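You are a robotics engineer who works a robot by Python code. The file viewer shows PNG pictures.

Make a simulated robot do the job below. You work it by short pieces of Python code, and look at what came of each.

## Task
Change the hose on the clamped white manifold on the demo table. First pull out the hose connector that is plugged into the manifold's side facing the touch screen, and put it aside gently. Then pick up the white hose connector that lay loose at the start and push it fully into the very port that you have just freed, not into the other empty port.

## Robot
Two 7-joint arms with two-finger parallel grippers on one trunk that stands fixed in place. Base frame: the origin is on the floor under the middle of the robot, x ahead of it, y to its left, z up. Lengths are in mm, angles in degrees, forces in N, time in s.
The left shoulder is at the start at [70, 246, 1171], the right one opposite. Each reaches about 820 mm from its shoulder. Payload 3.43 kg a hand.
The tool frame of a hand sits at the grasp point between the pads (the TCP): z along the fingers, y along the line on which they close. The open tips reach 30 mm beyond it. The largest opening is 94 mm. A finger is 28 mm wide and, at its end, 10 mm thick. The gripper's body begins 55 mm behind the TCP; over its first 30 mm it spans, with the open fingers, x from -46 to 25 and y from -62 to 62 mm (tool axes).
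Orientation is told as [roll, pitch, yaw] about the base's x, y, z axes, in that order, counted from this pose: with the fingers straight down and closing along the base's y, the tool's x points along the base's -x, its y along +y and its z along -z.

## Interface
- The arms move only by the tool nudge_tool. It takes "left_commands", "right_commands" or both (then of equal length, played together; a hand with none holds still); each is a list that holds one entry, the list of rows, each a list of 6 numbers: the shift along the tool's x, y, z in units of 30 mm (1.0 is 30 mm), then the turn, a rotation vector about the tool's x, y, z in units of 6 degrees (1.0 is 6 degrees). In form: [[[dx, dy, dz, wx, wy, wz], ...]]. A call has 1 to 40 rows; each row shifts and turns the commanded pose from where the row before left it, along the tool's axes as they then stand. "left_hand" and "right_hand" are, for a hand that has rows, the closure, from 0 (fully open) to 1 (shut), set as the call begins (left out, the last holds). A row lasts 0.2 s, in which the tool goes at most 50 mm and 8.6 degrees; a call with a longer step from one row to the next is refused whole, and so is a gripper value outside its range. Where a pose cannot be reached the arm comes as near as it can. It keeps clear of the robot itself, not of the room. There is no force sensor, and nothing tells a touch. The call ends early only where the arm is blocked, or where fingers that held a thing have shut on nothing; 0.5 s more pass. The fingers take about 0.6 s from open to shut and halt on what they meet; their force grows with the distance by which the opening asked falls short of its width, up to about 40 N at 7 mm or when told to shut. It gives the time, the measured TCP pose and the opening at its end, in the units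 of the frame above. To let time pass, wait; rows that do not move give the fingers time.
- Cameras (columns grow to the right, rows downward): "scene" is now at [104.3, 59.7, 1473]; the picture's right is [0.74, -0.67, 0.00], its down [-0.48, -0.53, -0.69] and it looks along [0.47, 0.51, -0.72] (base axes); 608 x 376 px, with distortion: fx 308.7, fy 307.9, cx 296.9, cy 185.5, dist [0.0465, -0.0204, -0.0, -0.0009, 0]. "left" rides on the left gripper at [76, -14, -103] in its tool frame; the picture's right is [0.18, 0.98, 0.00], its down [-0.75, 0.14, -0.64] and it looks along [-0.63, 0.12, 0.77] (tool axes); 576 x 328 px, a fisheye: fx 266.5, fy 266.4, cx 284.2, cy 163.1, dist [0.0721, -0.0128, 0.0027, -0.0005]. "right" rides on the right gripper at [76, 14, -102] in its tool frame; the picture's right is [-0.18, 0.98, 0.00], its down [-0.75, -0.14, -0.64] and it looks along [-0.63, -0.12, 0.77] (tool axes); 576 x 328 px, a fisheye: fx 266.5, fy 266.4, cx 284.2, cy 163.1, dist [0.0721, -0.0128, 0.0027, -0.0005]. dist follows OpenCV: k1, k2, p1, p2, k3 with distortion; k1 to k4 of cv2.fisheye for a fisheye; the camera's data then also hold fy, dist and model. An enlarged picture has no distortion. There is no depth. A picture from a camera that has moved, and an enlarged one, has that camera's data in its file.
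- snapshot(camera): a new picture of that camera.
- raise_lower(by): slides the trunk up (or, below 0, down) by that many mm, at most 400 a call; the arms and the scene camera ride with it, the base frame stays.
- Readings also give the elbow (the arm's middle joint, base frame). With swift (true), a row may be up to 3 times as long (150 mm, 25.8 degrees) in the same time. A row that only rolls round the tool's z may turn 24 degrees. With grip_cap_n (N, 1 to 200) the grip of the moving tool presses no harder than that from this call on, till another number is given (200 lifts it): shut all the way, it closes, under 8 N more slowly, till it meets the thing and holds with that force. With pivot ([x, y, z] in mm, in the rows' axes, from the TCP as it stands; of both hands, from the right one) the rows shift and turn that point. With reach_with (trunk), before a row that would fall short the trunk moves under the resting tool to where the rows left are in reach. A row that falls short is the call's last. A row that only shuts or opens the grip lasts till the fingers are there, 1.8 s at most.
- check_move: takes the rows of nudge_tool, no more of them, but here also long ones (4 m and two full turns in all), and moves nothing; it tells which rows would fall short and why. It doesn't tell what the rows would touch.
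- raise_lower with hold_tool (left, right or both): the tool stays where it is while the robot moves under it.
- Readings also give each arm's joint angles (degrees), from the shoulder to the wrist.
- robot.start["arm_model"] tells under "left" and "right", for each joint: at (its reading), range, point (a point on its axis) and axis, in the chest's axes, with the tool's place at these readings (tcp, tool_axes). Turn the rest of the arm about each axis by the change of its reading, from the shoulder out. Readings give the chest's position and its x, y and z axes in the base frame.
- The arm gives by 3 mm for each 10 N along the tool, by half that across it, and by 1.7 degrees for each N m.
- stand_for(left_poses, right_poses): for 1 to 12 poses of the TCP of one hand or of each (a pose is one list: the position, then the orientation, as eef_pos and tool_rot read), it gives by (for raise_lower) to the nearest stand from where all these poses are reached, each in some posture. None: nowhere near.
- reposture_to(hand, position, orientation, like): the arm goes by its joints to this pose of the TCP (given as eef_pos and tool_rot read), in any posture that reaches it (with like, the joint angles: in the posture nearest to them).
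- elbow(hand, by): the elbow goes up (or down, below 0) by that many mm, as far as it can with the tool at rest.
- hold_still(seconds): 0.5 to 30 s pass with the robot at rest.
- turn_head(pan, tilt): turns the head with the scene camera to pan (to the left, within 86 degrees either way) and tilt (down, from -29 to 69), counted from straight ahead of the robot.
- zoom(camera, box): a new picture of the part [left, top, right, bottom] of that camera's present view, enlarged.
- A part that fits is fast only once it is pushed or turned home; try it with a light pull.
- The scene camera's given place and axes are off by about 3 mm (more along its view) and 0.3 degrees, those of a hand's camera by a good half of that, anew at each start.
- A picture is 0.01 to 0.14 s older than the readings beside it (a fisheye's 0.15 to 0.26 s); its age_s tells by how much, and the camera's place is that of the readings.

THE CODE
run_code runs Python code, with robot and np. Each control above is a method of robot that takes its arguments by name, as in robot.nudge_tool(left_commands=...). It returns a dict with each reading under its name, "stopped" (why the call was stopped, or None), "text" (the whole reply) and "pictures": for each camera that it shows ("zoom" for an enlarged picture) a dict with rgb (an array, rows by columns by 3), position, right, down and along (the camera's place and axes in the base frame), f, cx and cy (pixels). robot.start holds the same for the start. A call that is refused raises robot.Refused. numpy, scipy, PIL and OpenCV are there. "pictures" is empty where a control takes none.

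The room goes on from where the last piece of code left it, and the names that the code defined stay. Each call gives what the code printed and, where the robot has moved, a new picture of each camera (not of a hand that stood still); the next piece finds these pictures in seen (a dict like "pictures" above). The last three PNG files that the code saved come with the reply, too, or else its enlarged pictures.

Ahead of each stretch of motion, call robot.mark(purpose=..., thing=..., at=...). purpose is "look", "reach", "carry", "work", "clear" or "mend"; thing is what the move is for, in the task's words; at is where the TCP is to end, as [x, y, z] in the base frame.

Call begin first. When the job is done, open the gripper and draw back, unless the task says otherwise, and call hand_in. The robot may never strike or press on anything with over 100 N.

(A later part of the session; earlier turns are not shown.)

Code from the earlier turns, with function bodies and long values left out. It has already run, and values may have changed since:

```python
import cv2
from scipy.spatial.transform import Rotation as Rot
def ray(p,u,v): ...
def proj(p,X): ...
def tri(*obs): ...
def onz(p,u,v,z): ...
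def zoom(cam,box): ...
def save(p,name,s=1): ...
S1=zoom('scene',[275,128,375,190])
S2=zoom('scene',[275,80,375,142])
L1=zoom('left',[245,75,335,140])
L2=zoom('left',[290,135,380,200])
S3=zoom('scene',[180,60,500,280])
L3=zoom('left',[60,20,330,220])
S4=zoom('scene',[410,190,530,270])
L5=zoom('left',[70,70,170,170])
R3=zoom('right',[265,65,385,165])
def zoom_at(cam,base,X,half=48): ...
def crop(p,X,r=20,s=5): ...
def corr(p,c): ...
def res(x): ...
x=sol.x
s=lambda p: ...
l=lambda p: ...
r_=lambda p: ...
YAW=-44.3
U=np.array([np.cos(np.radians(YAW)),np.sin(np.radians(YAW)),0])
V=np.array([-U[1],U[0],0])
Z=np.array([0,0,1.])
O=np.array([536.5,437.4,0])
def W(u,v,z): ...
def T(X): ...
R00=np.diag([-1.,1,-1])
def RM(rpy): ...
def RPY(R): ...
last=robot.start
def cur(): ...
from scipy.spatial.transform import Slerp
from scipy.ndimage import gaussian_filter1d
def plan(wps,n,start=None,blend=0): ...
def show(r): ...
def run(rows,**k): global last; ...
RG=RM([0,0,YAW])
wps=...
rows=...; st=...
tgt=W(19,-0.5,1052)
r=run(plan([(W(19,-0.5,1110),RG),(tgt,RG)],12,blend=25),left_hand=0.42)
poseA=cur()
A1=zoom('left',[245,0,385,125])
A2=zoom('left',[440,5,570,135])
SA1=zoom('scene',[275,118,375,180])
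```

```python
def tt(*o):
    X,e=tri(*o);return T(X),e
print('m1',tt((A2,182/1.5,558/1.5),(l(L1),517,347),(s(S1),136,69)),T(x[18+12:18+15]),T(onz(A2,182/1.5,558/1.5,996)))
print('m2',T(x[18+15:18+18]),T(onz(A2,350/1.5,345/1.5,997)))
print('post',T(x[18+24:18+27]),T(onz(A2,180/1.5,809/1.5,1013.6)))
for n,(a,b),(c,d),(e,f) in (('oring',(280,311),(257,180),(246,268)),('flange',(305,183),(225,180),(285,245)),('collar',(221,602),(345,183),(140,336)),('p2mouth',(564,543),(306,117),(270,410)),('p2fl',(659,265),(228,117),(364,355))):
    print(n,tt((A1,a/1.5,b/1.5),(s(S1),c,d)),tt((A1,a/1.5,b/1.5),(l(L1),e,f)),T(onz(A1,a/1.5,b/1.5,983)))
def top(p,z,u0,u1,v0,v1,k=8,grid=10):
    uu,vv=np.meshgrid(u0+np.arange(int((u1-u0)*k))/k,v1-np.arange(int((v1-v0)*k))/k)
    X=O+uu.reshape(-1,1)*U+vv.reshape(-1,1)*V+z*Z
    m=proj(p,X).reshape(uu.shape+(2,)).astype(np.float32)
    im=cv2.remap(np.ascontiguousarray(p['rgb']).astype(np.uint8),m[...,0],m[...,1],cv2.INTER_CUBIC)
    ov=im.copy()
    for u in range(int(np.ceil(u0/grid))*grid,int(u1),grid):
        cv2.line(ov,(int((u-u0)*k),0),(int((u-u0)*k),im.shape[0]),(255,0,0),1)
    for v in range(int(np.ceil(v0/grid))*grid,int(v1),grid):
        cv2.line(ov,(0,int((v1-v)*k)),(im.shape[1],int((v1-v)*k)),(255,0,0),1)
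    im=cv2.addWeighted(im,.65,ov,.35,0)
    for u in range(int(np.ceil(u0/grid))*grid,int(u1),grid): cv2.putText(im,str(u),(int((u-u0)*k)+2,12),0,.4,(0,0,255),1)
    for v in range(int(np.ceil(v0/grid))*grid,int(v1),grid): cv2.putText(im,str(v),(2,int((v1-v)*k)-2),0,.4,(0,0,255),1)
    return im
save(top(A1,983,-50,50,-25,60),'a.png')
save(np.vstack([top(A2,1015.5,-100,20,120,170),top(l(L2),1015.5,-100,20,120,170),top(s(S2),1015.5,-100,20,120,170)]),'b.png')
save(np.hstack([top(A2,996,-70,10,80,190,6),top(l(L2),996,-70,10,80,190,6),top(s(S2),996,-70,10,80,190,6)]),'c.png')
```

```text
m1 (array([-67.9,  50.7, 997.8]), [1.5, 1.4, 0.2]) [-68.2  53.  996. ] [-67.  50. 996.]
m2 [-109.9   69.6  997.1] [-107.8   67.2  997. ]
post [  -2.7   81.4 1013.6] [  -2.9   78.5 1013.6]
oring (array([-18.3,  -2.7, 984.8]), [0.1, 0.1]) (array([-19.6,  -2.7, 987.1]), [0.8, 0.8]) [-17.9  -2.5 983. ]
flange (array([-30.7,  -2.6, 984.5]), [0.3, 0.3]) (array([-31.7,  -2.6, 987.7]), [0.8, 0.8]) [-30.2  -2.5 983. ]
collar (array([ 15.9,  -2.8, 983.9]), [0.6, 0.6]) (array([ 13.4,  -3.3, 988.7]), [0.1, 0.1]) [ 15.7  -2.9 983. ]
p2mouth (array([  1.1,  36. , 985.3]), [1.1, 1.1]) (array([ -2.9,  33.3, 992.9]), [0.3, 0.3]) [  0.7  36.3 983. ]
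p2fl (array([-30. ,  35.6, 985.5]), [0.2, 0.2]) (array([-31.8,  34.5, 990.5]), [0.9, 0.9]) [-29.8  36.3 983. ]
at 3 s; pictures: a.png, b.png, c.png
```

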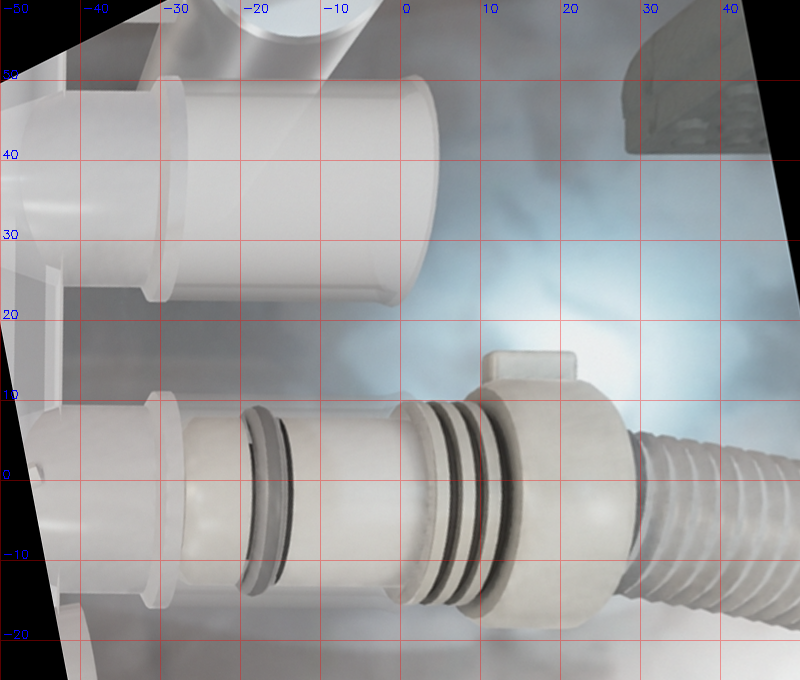

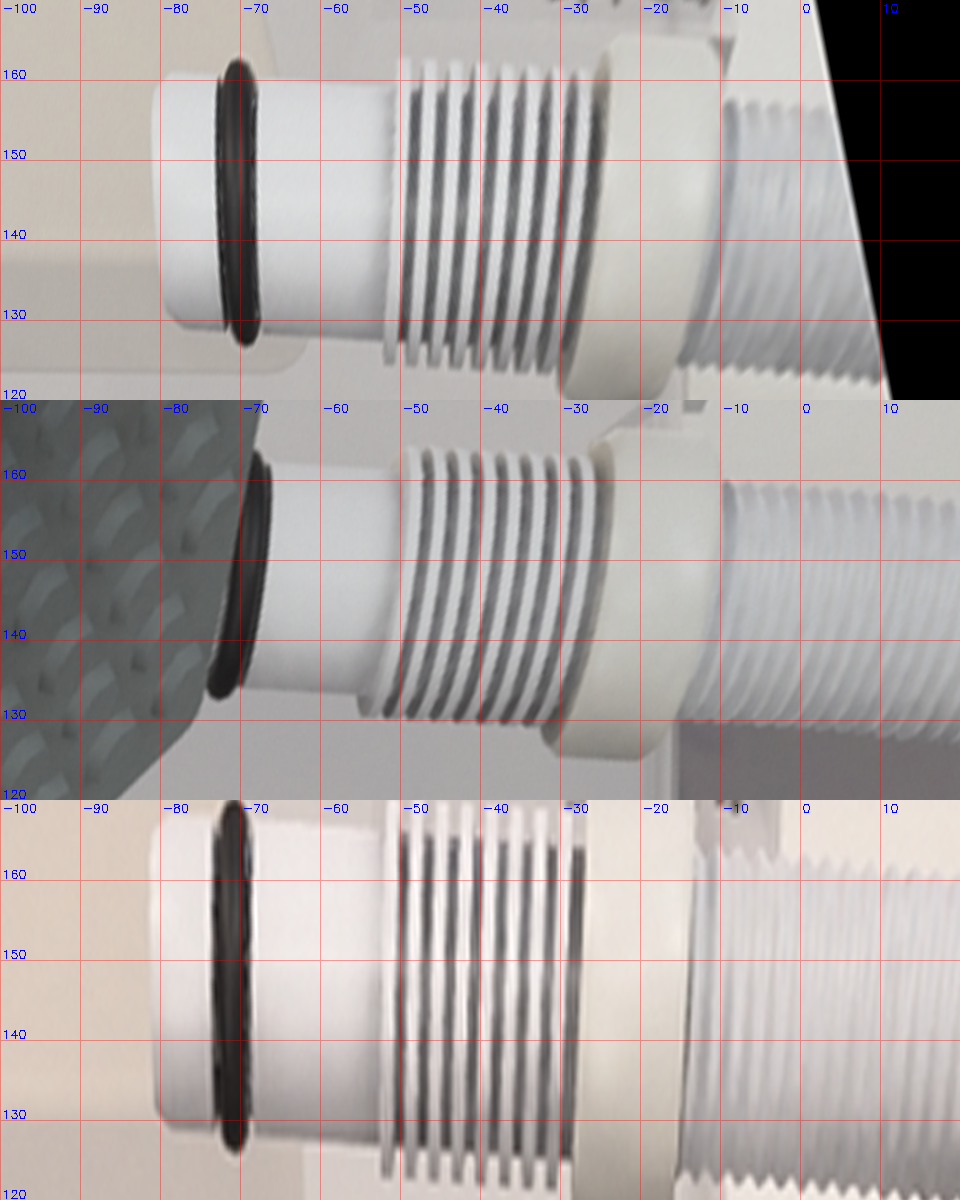

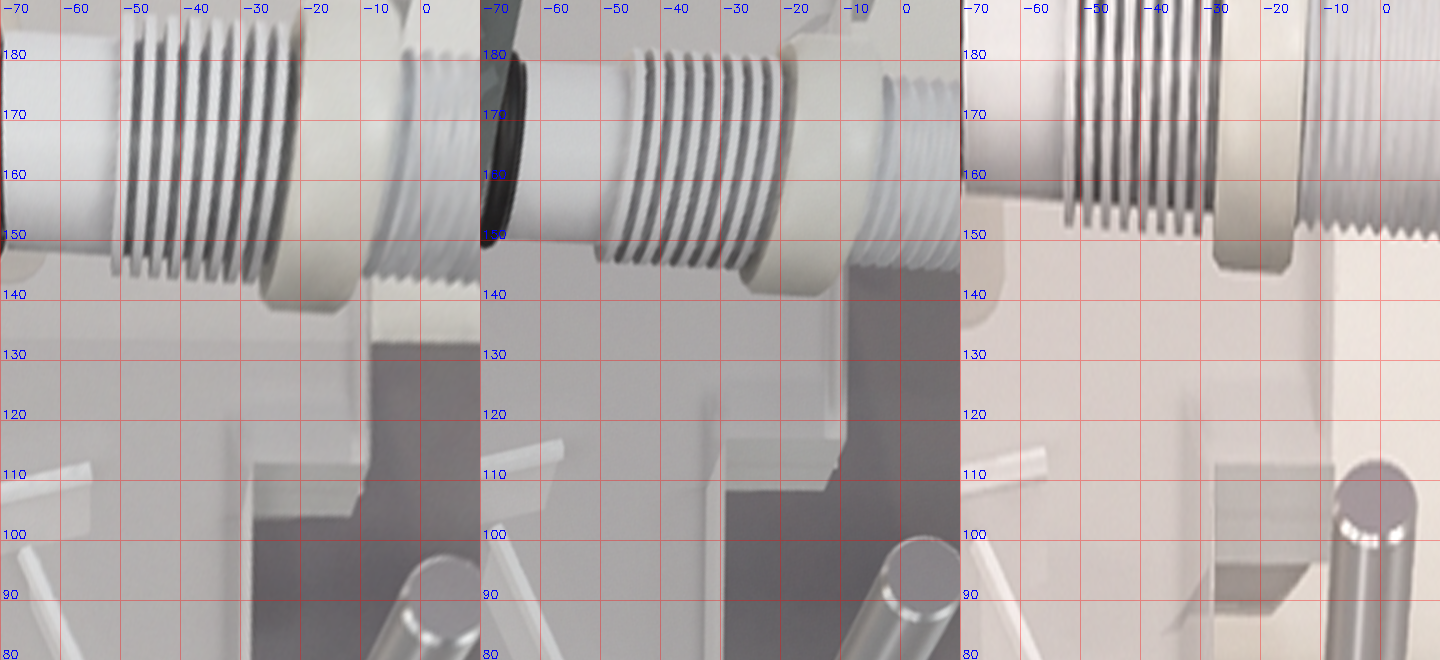

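```python
A3=zoom('left',[190,70,380,190])
save(top(A3,poseA[0][2]-30,-10,60,-50,50),'a.png')
g=W(18.5,-2.2,1001)
robot.mark(purpose='reach',thing='plugged hose connector',at=[float(a) for a in g])
r=run(plan([(g,RG)],6,start=(tgt,RG)))
B0=robot.snapshot(camera='left')['pictures']['left'];poseB=cur()
B1=zoom('left',[225,0,365,110])
print(np.linalg.norm(poseB[0]-g))
if r['stopped'] is None and np.linalg.norm(poseB[0]-g)<2.5:
    r=run([[0,0,0,0,0,0]],left_hand=1.0)
    C1=zoom('left',[225,0,365,110]);poseC=cur()
    SC1=zoom('scene',[275,118,375,180])
    save(np.hstack([B1['rgb'],C1['rgb']]),'b.png');save(SC1,'c.png',1.5)
```

```text
t 4.6 stopped None pos [549.0, 422.4, 999.6] uvz [ 19.4  -2.  999.6] rot [-0.1, -0.2, -44.2] open 55.1 q [134.9, 4.2, -24.9, 82.0, 35.8, -65.5, -57.5] elbow [292.7, 282.3, 1354.9] chest [-0.8, -0.7, 1169.6]
1.6878233089019434
t 5.6 stopped None pos [549.0, 422.1, 999.5] uvz [ 19.6  -2.2 999.5] rot [-0.1, -0.1, -44.2] open 29.6 q [134.8, 4.3, -24.9, 82.0, 35.8, -65.6, -57.5] elbow [292.7, 282.3, 1354.9] chest [-0.8, -0.8, 1169.6]
at 6 s; pictures: scene, left, a.png, b.png, c.png
```

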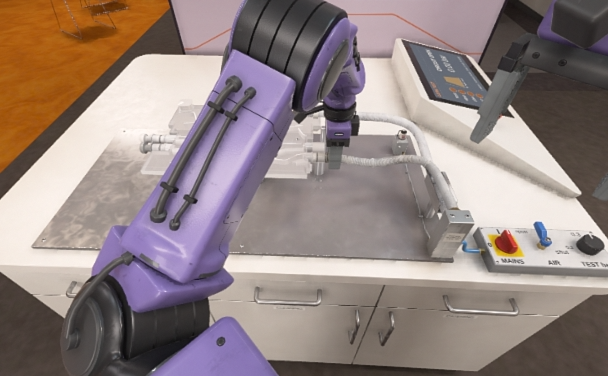

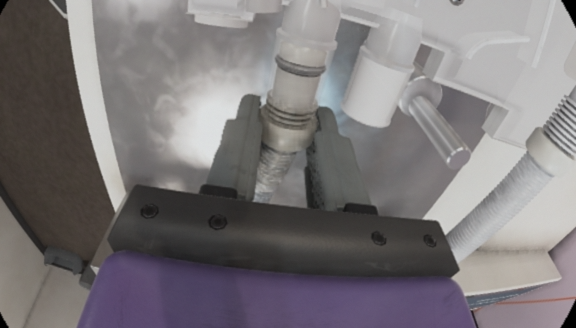

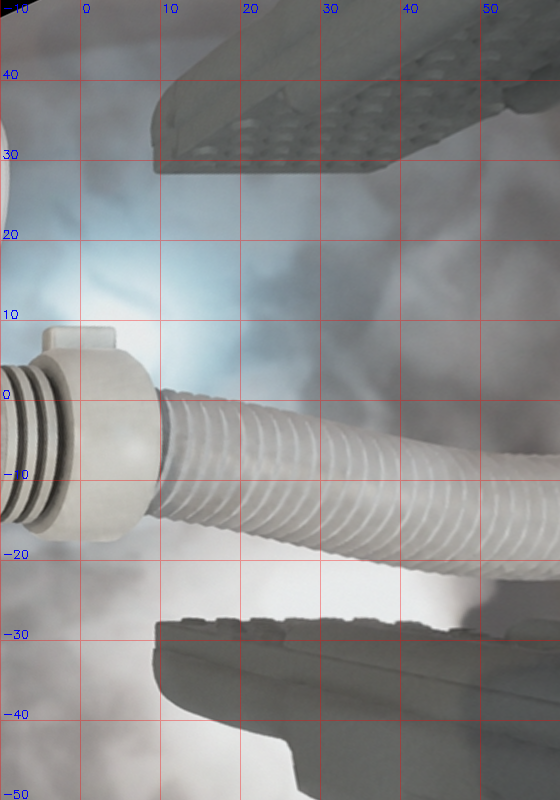

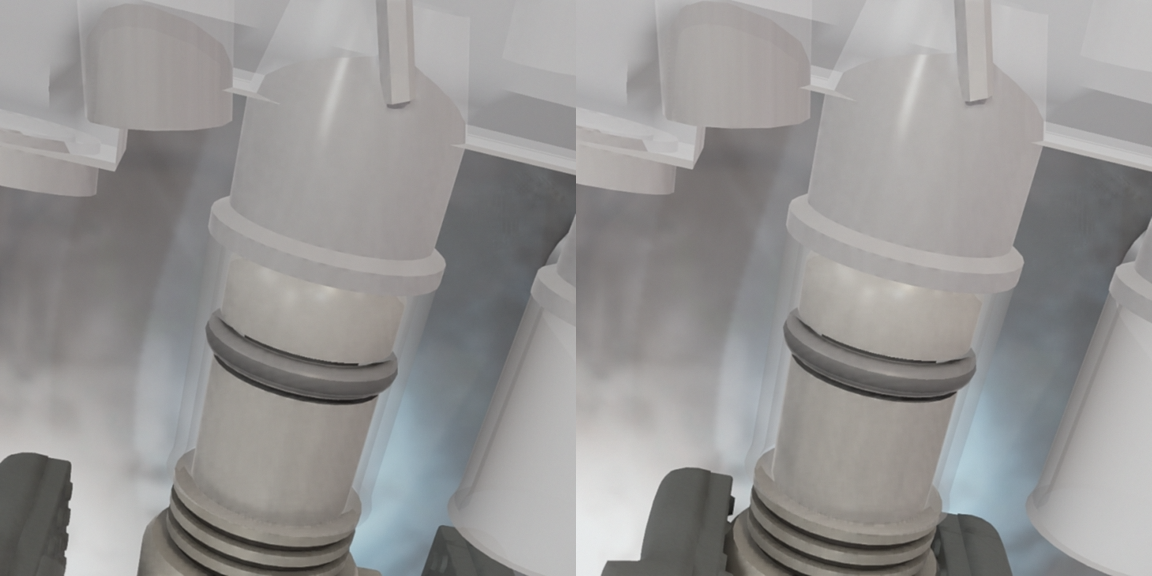

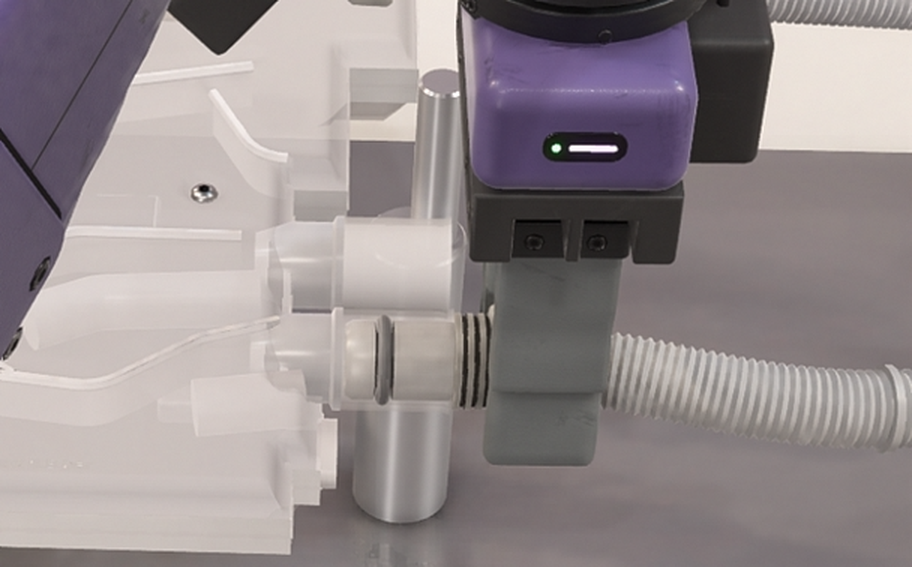

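```python
C0=seen['left'];SC0=seen['scene']
RC1=zoom('right',[455,30,535,110])
C2=zoom('left',[330,0,480,175])
robot.mark(purpose='work',thing='plugged hose connector',at=[float(a) for a in W(64,-2.2,1000)])
cmd=(W(63.5,-2.2,1001),RG)
r=run(plan([cmd],9,start=(g,RG)))
D1=zoom('left',[225,0,365,110]);poseD=cur()
SD1=zoom('scene',[285,118,385,180])
save(np.hstack([C1['rgb'],D1['rgb']]),'b.png');save(SD1,'c.png',1.5)
```

```text
t 7.8 stopped None pos [576.6, 396.2, 1000.4] uvz [  57.5   -1.5 1000.4] rot [-0.2, 0.3, -44.1] open 29.6 q [131.1, 2.4, -22.5, 75.3, 36.8, -69.4, -51.3] elbow [305.4, 270.3, 1339.8] chest [-0.3, 1.3, 1170.2]
at 8 s; pictures: scene, left, b.png, c.png
```

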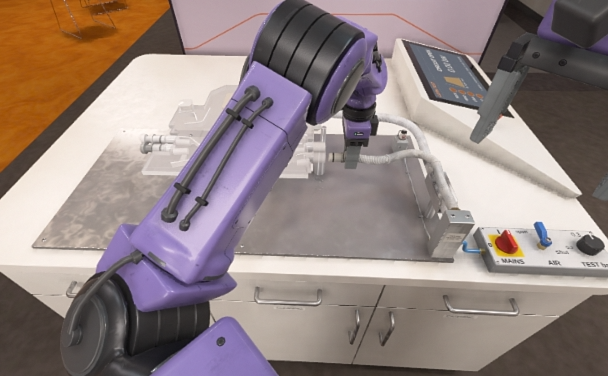

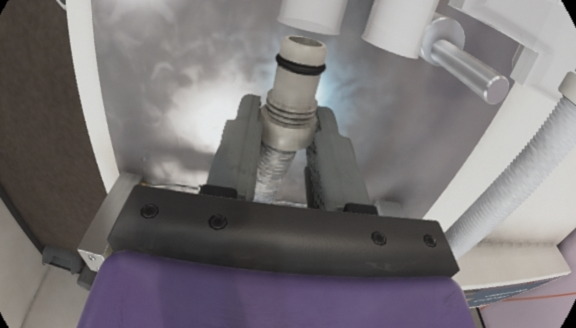

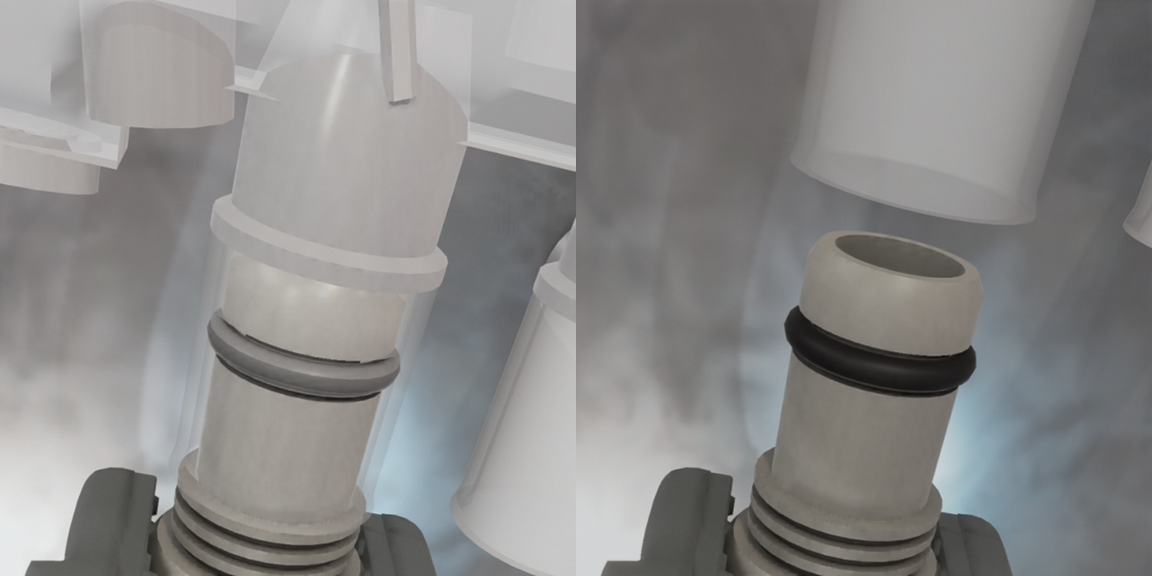

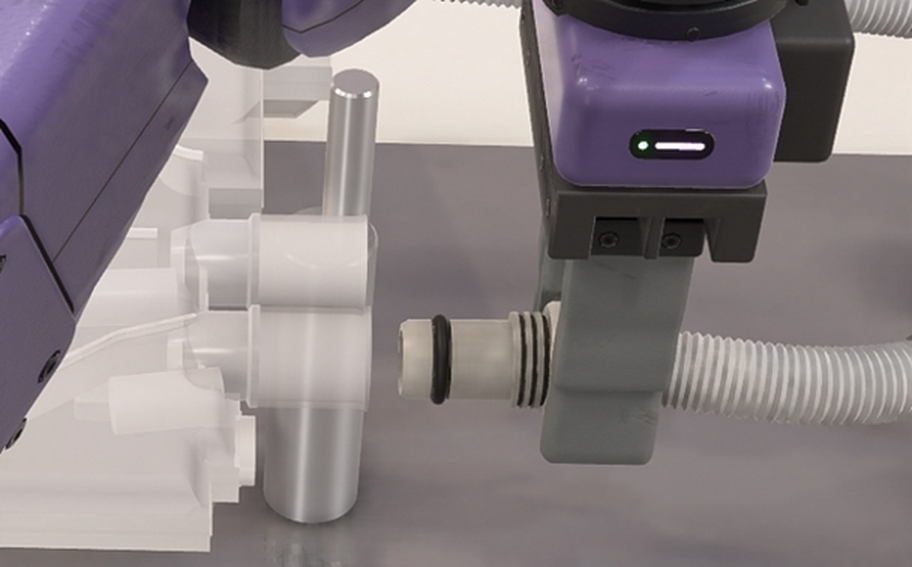

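```python
print(r['text'])
q=robot.snapshot(camera='left');print(q['text'],q.keys())
for nm,p in (('C1',C1),('D1',D1),('now',q['pictures']['left'])): print(nm,T(p['position']))
SD2=zoom('scene',[300,90,500,260]);RD2=zoom('right',[300,20,560,190])
save(SD2,'a.png',1.5);save(RD2,'b.png',1.5)
save(np.vstack([top(C1,983,-40,70,-25,25),top(D1,983,-40,70,-25,25)]),'c.png')
```

```text
time: 7.8
left_eef_pos: [576.6, 396.2, 1000.4]
left_tool_rot: [-0.2, 0.3, -44.1]
left_opening: 29.6
left_joint angles: [131.1, 2.4, -22.5, 75.3, 36.8, -69.4, -51.3]
left_elbow: [305.4, 270.3, 1339.8]
right_eef_pos: [416.0, 76.5, 1305.8]
right_tool_rot: [0.1, 0.1, 0.2]
right_opening: 94.2
right_joint angles: [145.8, -5.0, 69.8, 58.3, 103.4, 127.8, -166.4]
right_elbow: [238.0, -194.8, 1400.6]
left joints allow a turn about the tool's z of: [170.0, -230.0]
trunk travel left (down, up): [-751.0, 89.0]
chest position: [-0.3, 1.3, 1170.2]
chest axes: [[1.0, 0.0, 0.0007], [0.0, 1.0, -0.0007], [-0.0007, 0.0007, 1.0]]
head pan, tilt: [47.7, 46.1]
taken dict_keys(['stopped', 'text', 'taken', 'pictures'])
C1 [ -57.6  -16.4 1101.5]
D1 [ -17.1  -15.7 1102.6]
now [ -17.1  -15.7 1102.6]
at 8 s; pictures: a.png, b.png, c.png
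```

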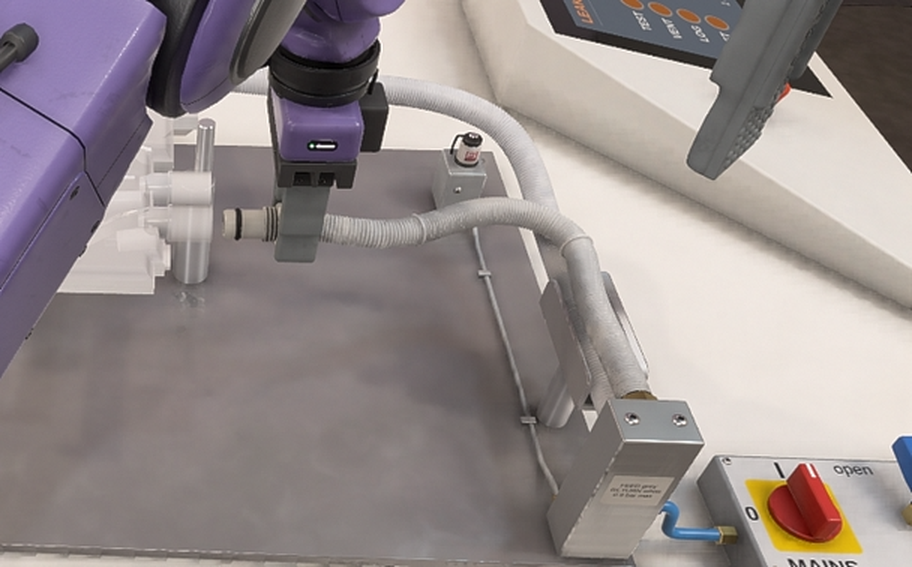

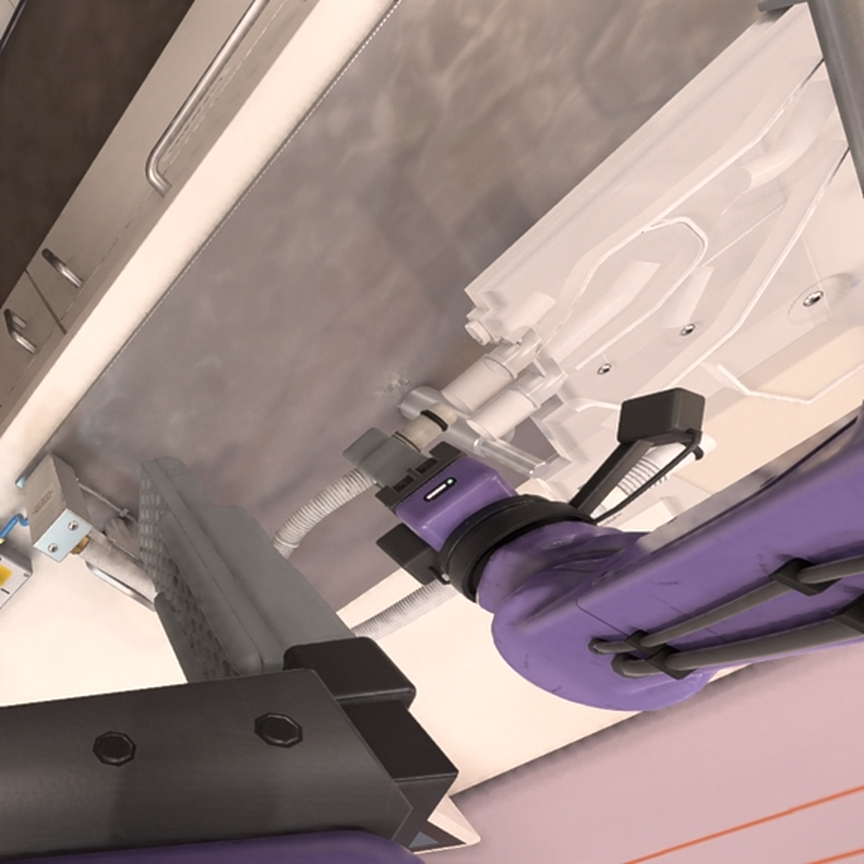

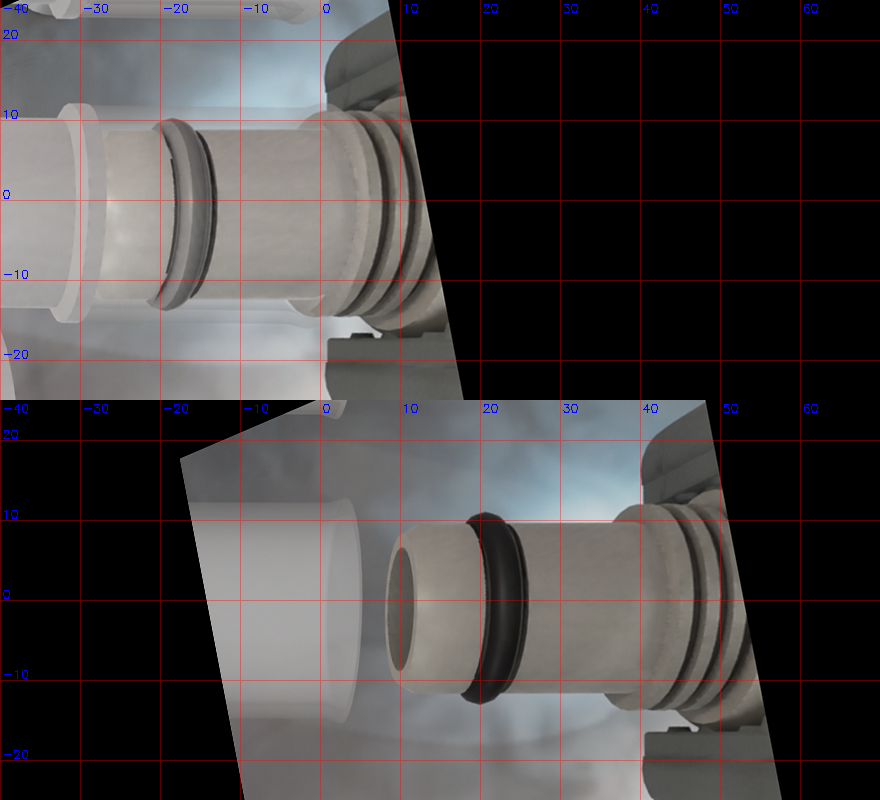

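```python
print(T(onz(SC1,439/1.5,82/1.5,1013.6)),T(onz(SD1,354/1.5,82/1.5,1013.6)),T(onz(SA1,443/1.5,82/1.5,1013.6)))
for p,a in ((SA1,443),(SC1,439),(SD1,354)): print((a/1.5-p['cx'])/p['f'])
print('ring1 now',tt((s(SD2),419/1.5,229/1.5),(r_(RD2),283/1.5,548/1.5)))
print('ring1 start',tt((s(S3),581/1.6,282/1.6),(l(L3),586/1.5,520/1.5)))
print('ring2 start',tt((s(S3),727/1.6,284/1.6),(l(L3),520/1.5,603/1.5)))
for z in (950,970,990,1010): print(z,T(onz(s(S3),727/1.6,284/1.6,z)),T(onz(s(SD2),577/1.5,248/1.5,z)),T(onz(s(SD2),500/1.5,210/1.5,z)),T(onz(s(SD2),632/1.5,395/1.5,z)))
SD3=zoom('scene',[365,125,485,225]);save(SD3,'a.png',1.6)
D3=zoom('left',[200,110,340,220]);save(D3,'b.png')
RD3=zoom('right',[400,60,500,180]);save(RD3,'c.png')
```

```text
[  -2.3   76.7 1013.6] [  -1.4   76.7 1013.6] [  -1.3   76.7 1013.6]
0.08615308221607433
0.08473434063985247
0.08694033818993939
ring1 now (array([159.2,  26.3, 959.9]), [0.6, 0.6])
ring1 start (array([116.3, -11.8, 979.1]), [0.2, 0.2])
ring2 start (array([267.5,  41.3, 930.3]), [2.7, 2.7])
950 [258.9  21.9 950. ] [278.7  18.7 950. ] [230.7  61.7 950. ] [ 274.9 -125.5  950. ]
970 [247.1  -0.7 970. ] [266.2  -3.9 970. ] [220.1  37.5 970. ] [ 262.5 -142.4  970. ]
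990 [235.6 -23.3 990. ] [253.7 -26.4 990. ] [209.5  13.3 990. ] [ 250.2 -159.5  990. ]
1010 [ 223.8  -45.9 1010. ] [ 241.3  -48.9 1010. ] [ 198.8  -10.8 1010. ] [ 237.9 -176.6 1010. ]
at 8 s; pictures: a.png, b.png, c.png
```

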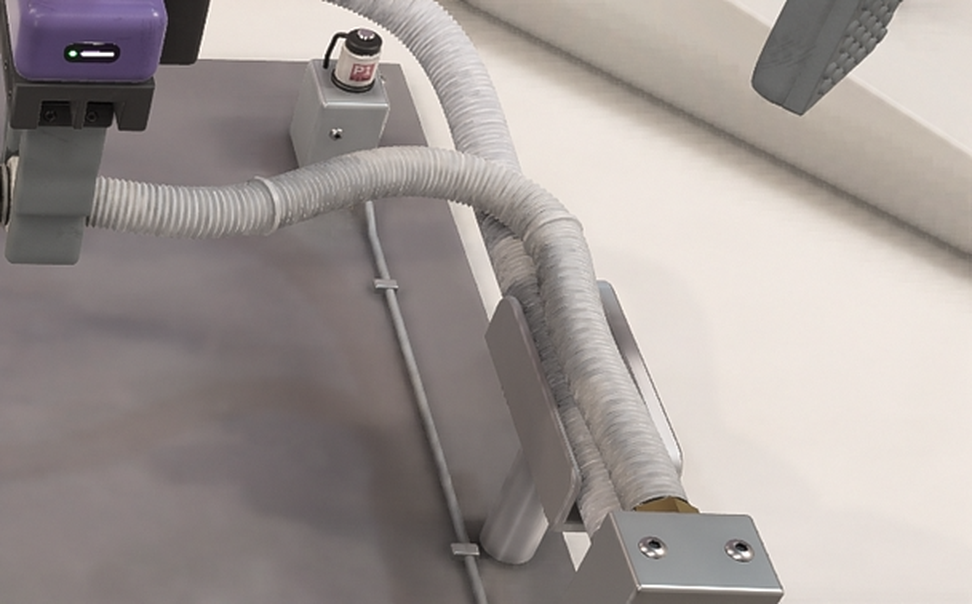

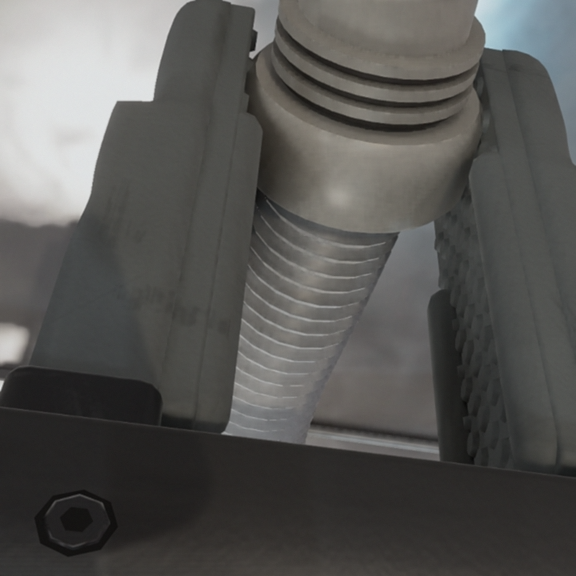

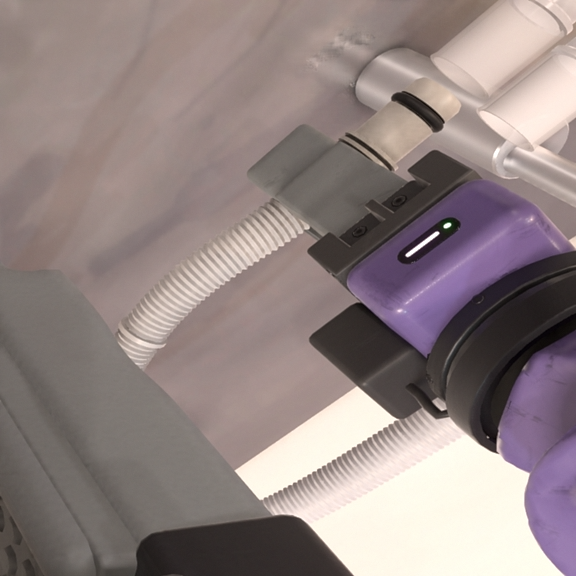

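```python
print('plate corner',tt((s(S4),231,333),(l(L5),344,182),(r_(R3),198,198)))
print('block foot',tt((s(S4),121,318),(l(L5),412,139),(r_(R3),277,124)))
Lp=zoom('left',[60,0,180,200]);save(Lp,'a.png')
for z in (852,856,860):
    print(z,[T(onz(s(S3),a/1.6,b/1.6,z)) for a,b in((85,523),(440,533),(797,543))],[T(onz(seen['left'],a,b,z)) for a,b in((112,20),(113,60),(122,120))])
RA=RM([0,0,YAW+22])
print(robot.check_move(left_commands=[plan([(W(61,-62,962),RM([0,0,YAW+16])),(W(55,-85,915),RA),(W(55,-85,890),RA)],14,start=cmd,blend=15)])['text'])
```

```text
plate corner (array([ 287.5, -197.6,  857.2]), [0.2, 0.3, 0.5])
block foot (array([ 237.4, -190.2,  857.1]), [0.7, 0.1, 0.8])
852 [array([-302.8, -187. ,  852. ]), array([  -3.2, -187.4,  852. ]), array([ 291.4, -187.8,  852. ])] [array([  40.1, -176.7,  852. ]), array([  82.9, -179.7,  852. ]), array([ 157.8, -179.5,  852. ])]
856 [array([-301.2, -189.4,  856. ]), array([  -3.5, -189.8,  856. ]), array([ 289.2, -190.2,  856. ])] [array([  39.2, -174.1,  856. ]), array([  81.3, -177.1,  856. ]), array([ 155. , -176.8,  856. ])]
860 [array([-299.6, -191.9,  860. ]), array([  -3.8, -192.3,  860. ]), array([ 287.1, -192.7,  860. ])] [array([  38.3, -171.5,  860. ]), array([  79.7, -174.4,  860. ]), array([ 152.2, -174.2,  860. ])]
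every row is in reach
at 8 s; pictures: scene, a.png
```

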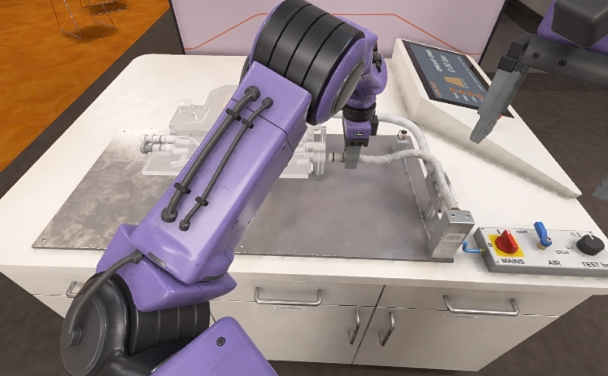

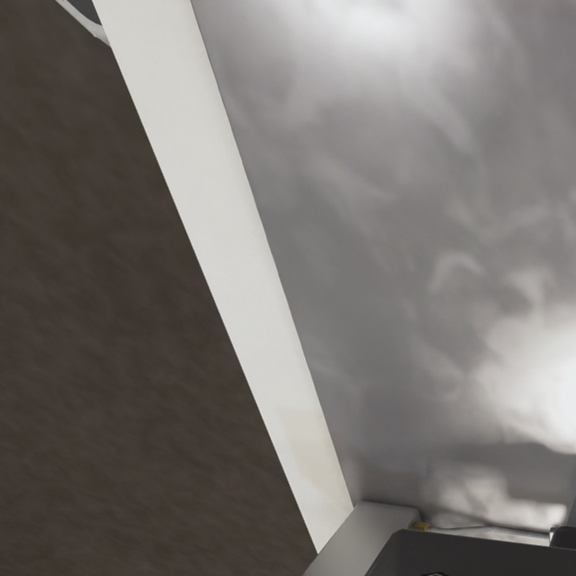

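```python
def TR(R,v): return R@Rot.from_rotvec(np.radians(v)).as_matrix()
RA=TR(RM([0,0,YAW+22]),[0,-6,0])
pl=W(55,-85,891)
robot.mark(purpose='carry',thing='pulled-out hose connector',at=[float(a) for a in pl])
r=run(plan([(W(62,-62,962),RM([0,0,YAW+16])),(W(55,-85,915),RA),(pl,RA)],14,start=cmd,blend=15));cmd=(pl,RA)
print(RPY(RA))
SE1=zoom('scene',[290,130,480,260]);RE1=zoom('right',[340,10,480,130]);E1=zoom('left',[225,0,365,110])
save(SE1,'a.png',1.5);save(RE1,'b.png',1.3);save(E1,'c.png')
```

```text
t 10.9 stopped None pos [517.7, 339.5, 892.1] uvz [ 54.9 -83.2 892.1] rot [0.1, -6.5, -22.2] open 29.6 q [130.9, -1.7, -17.3, 99.7, 44.1, -36.7, -52.0] elbow [308.1, 248.7, 1338.9] chest [-0.9, -0.6, 1169.8]
[  0.   -6.  -22.3]
at 11 s; pictures: scene, left, a.png, b.png, c.png
```

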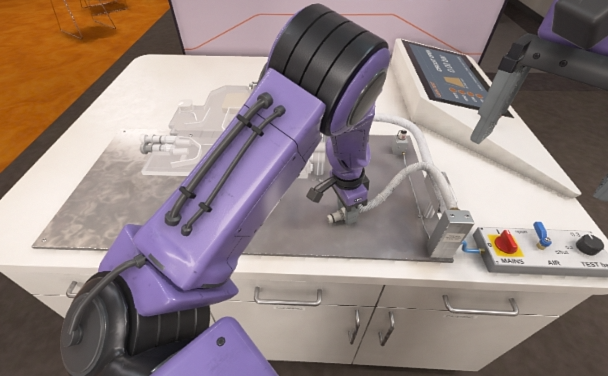

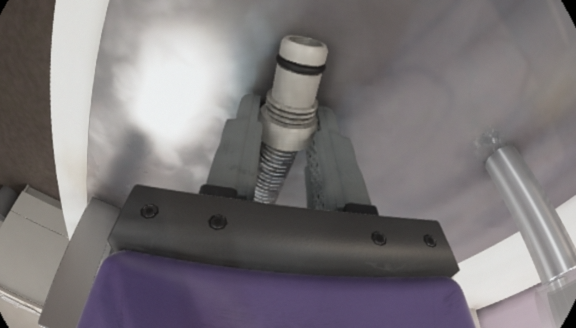

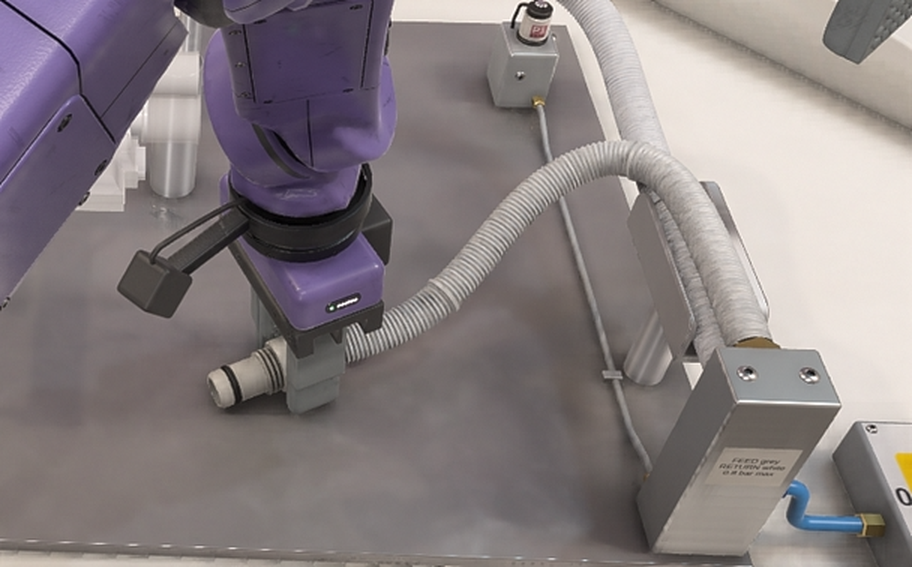

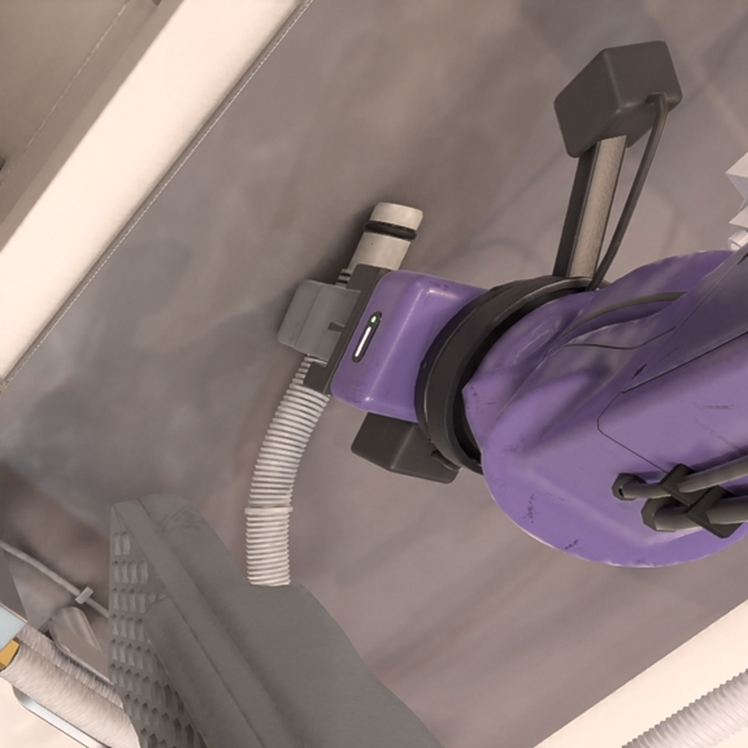

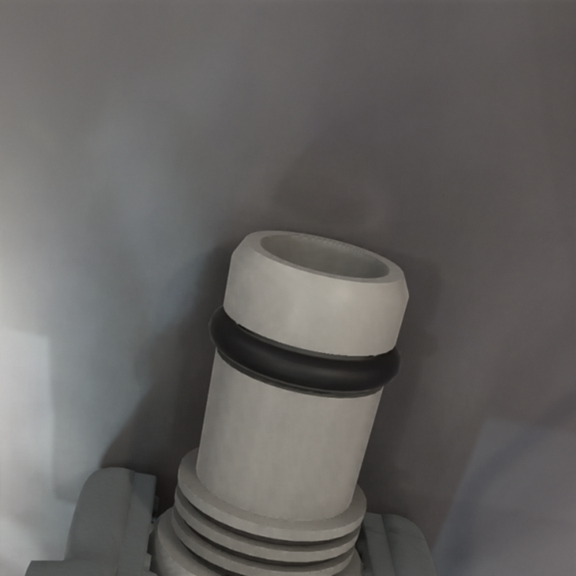

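```python
pl=W(55,-85,887.5)
robot.mark(purpose='carry',thing='pulled-out hose connector',at=[float(a) for a in pl])
r=run(plan([(pl,RA)],2,start=cmd));cmd=(pl,RA)
E2=zoom('left',[225,0,365,110])
robot.mark(purpose='clear',thing='pulled-out hose connector',at=[float(a) for a in pl])
r=run([[0]*6]*2,left_hand=0.60)
SE2=zoom('scene',[290,130,480,260]);E3=zoom('left',[225,0,365,110])
save(SE2,'a.png',1.5);save(np.hstack([E2['rgb'],E3['rgb']]),'c.png')
```

```text
t 11.9 stopped None pos [517.3, 339.4, 891.9] uvz [ 54.7 -83.5 891.9] rot [0.4, -6.5, -22.3] open 29.6 q [130.6, -2.4, -17.8, 99.8, 45.6, -37.0, -53.0] elbow [308.1, 241.4, 1336.5] chest [-0.4, 0.5, 1169.0]
t 12.7 stopped None pos [517.5, 337.6, 891.7] uvz [ 56.1 -84.7 891.7] rot [0.0, -6.0, -22.4] open 37.9 q [130.3, -2.7, -17.9, 99.4, 45.6, -37.8, -52.5] elbow [308.0, 243.9, 1335.6] chest [-0.4, 0.6, 1169.0]
at 13 s; pictures: scene, left, a.png, c.png
```

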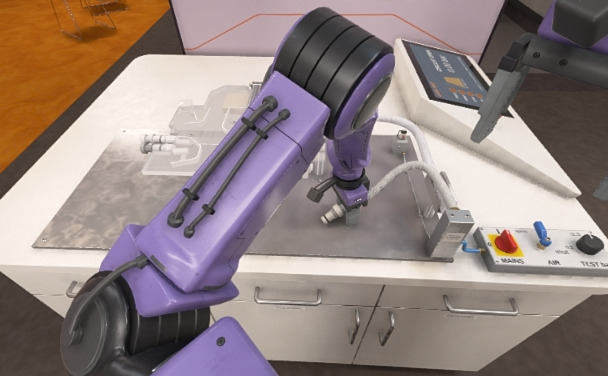

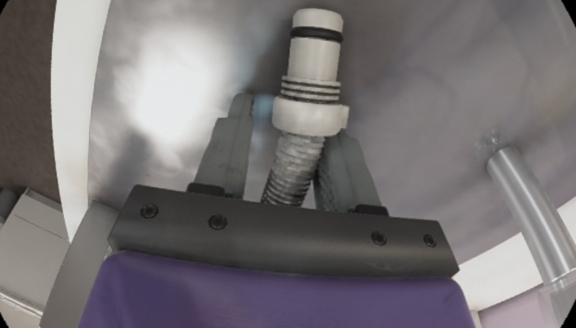

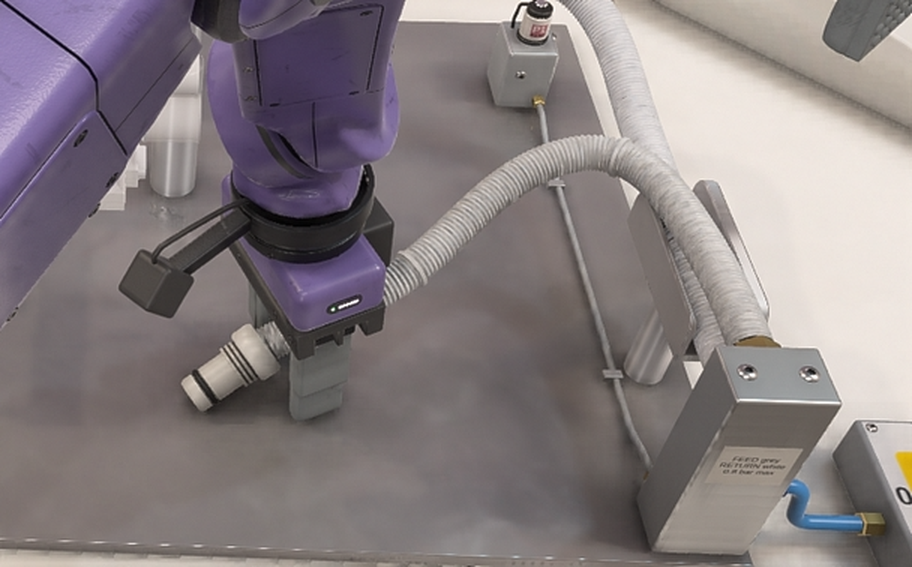

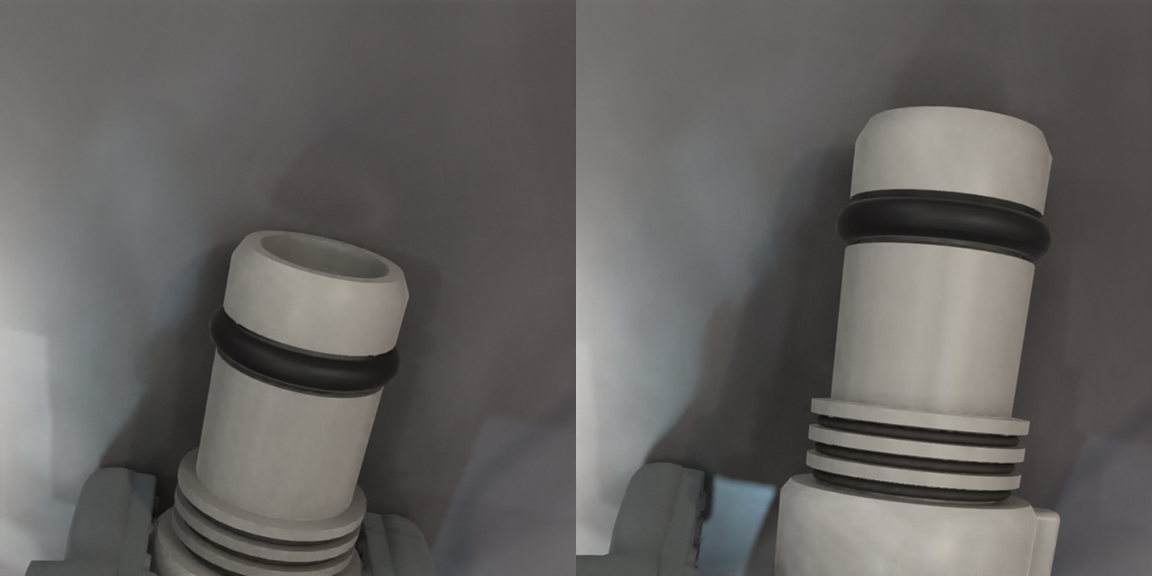

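```python
RE2=zoom('right',[340,10,480,130])
print('oring',tt((E3,(943-576),222),(s(SE2),205/1.5,387/1.5)))
p2=W(55,-85,902)
robot.mark(purpose='clear',thing='pulled-out hose connector',at=[float(a) for a in p2])
r=run(plan([(p2,RA)],4,start=cmd),left_hand=0.1);cmd=(p2,RA)
SE3=zoom('scene',[290,130,480,260]);RE3=zoom('right',[340,10,480,130])
save(SE3,'a.png',1.5);save(np.hstack([RE2['rgb'],RE3['rgb']]),'c.png')
```

```text
oring (array([  8. , -99.8, 870. ]), [0.2, 0.2])
t 13.9 stopped None pos [518.3, 338.5, 901.5] uvz [ 56.  -83.5 901.5] rot [0.0, -6.0, -22.4] open 84.7 q [132.0, -3.0, -18.2, 100.1, 45.2, -39.0, -51.6] elbow [305.4, 239.2, 1341.6] chest [-0.5, -0.0, 1170.2]
at 14 s; pictures: scene, left, a.png, c.png
```

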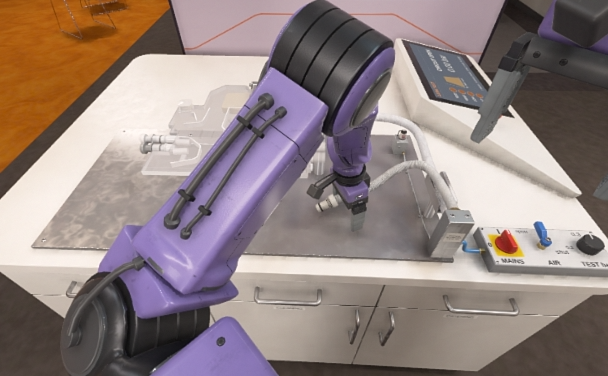

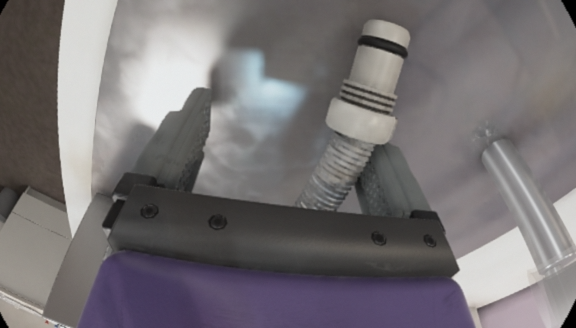

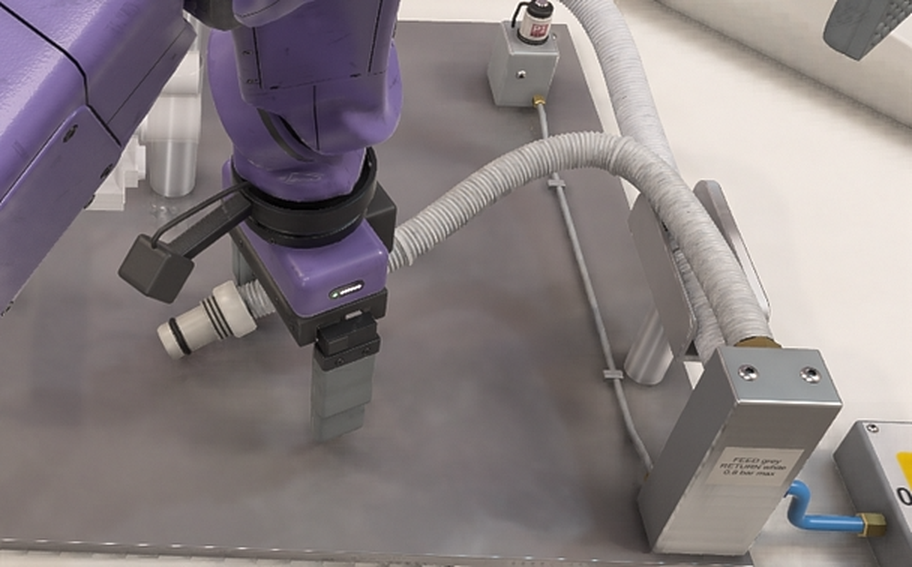

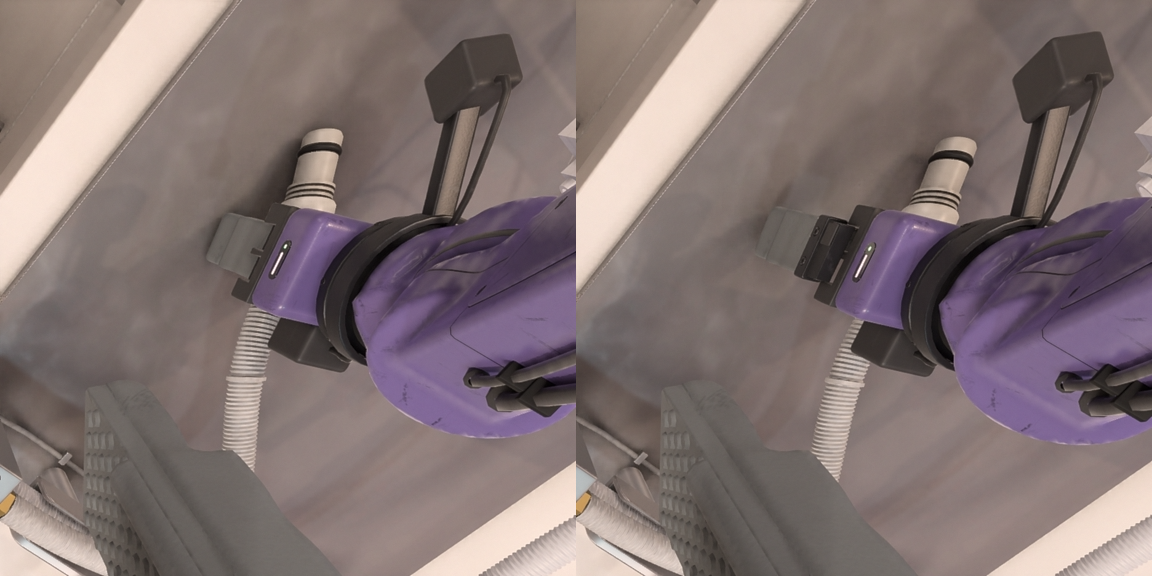

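```python
F1=zoom('left',[290,0,430,160]);F0=seen['left']
print('oring',tt((F0,384,47),(s(SE3),179/1.5,336/1.5)))
print('collar',tt((F0,361,121),(s(SE3),234/1.5,309/1.5)))
print('before oring',tt((r_(RE2),320,150),(s(SE2),205/1.5,387/1.5)),'now',tt((r_(RE3),951-576,159),(s(SE3),179/1.5,336/1.5)))
print('post foot',T(onz(F0,501,160,858)),T(onz(s(S1),267,268,858)))
save(F1,'a.png',1.3)
SE4=zoom('scene',[300,170,400,232]);save(SE4,'b.png',1.5)
F2=zoom('left',[280,120,420,230]);save(F2,'c.png',1.3)
```

```text
oring (array([ -7. , -73.1, 882.6]), [0.2, 0.2])
collar (array([ 24.1, -62.7, 895.5]), [0.2, 0.2])
before oring (array([  7.1, -99.4, 870.6]), [1.0, 1.0]) now (array([ -6.5, -81.1, 890.3]), [1.5, 1.5])
post foot [ -6.   97.5 858. ] [ -7.1  80.9 858. ]
at 14 s; pictures: a.png, b.png, c.png
```

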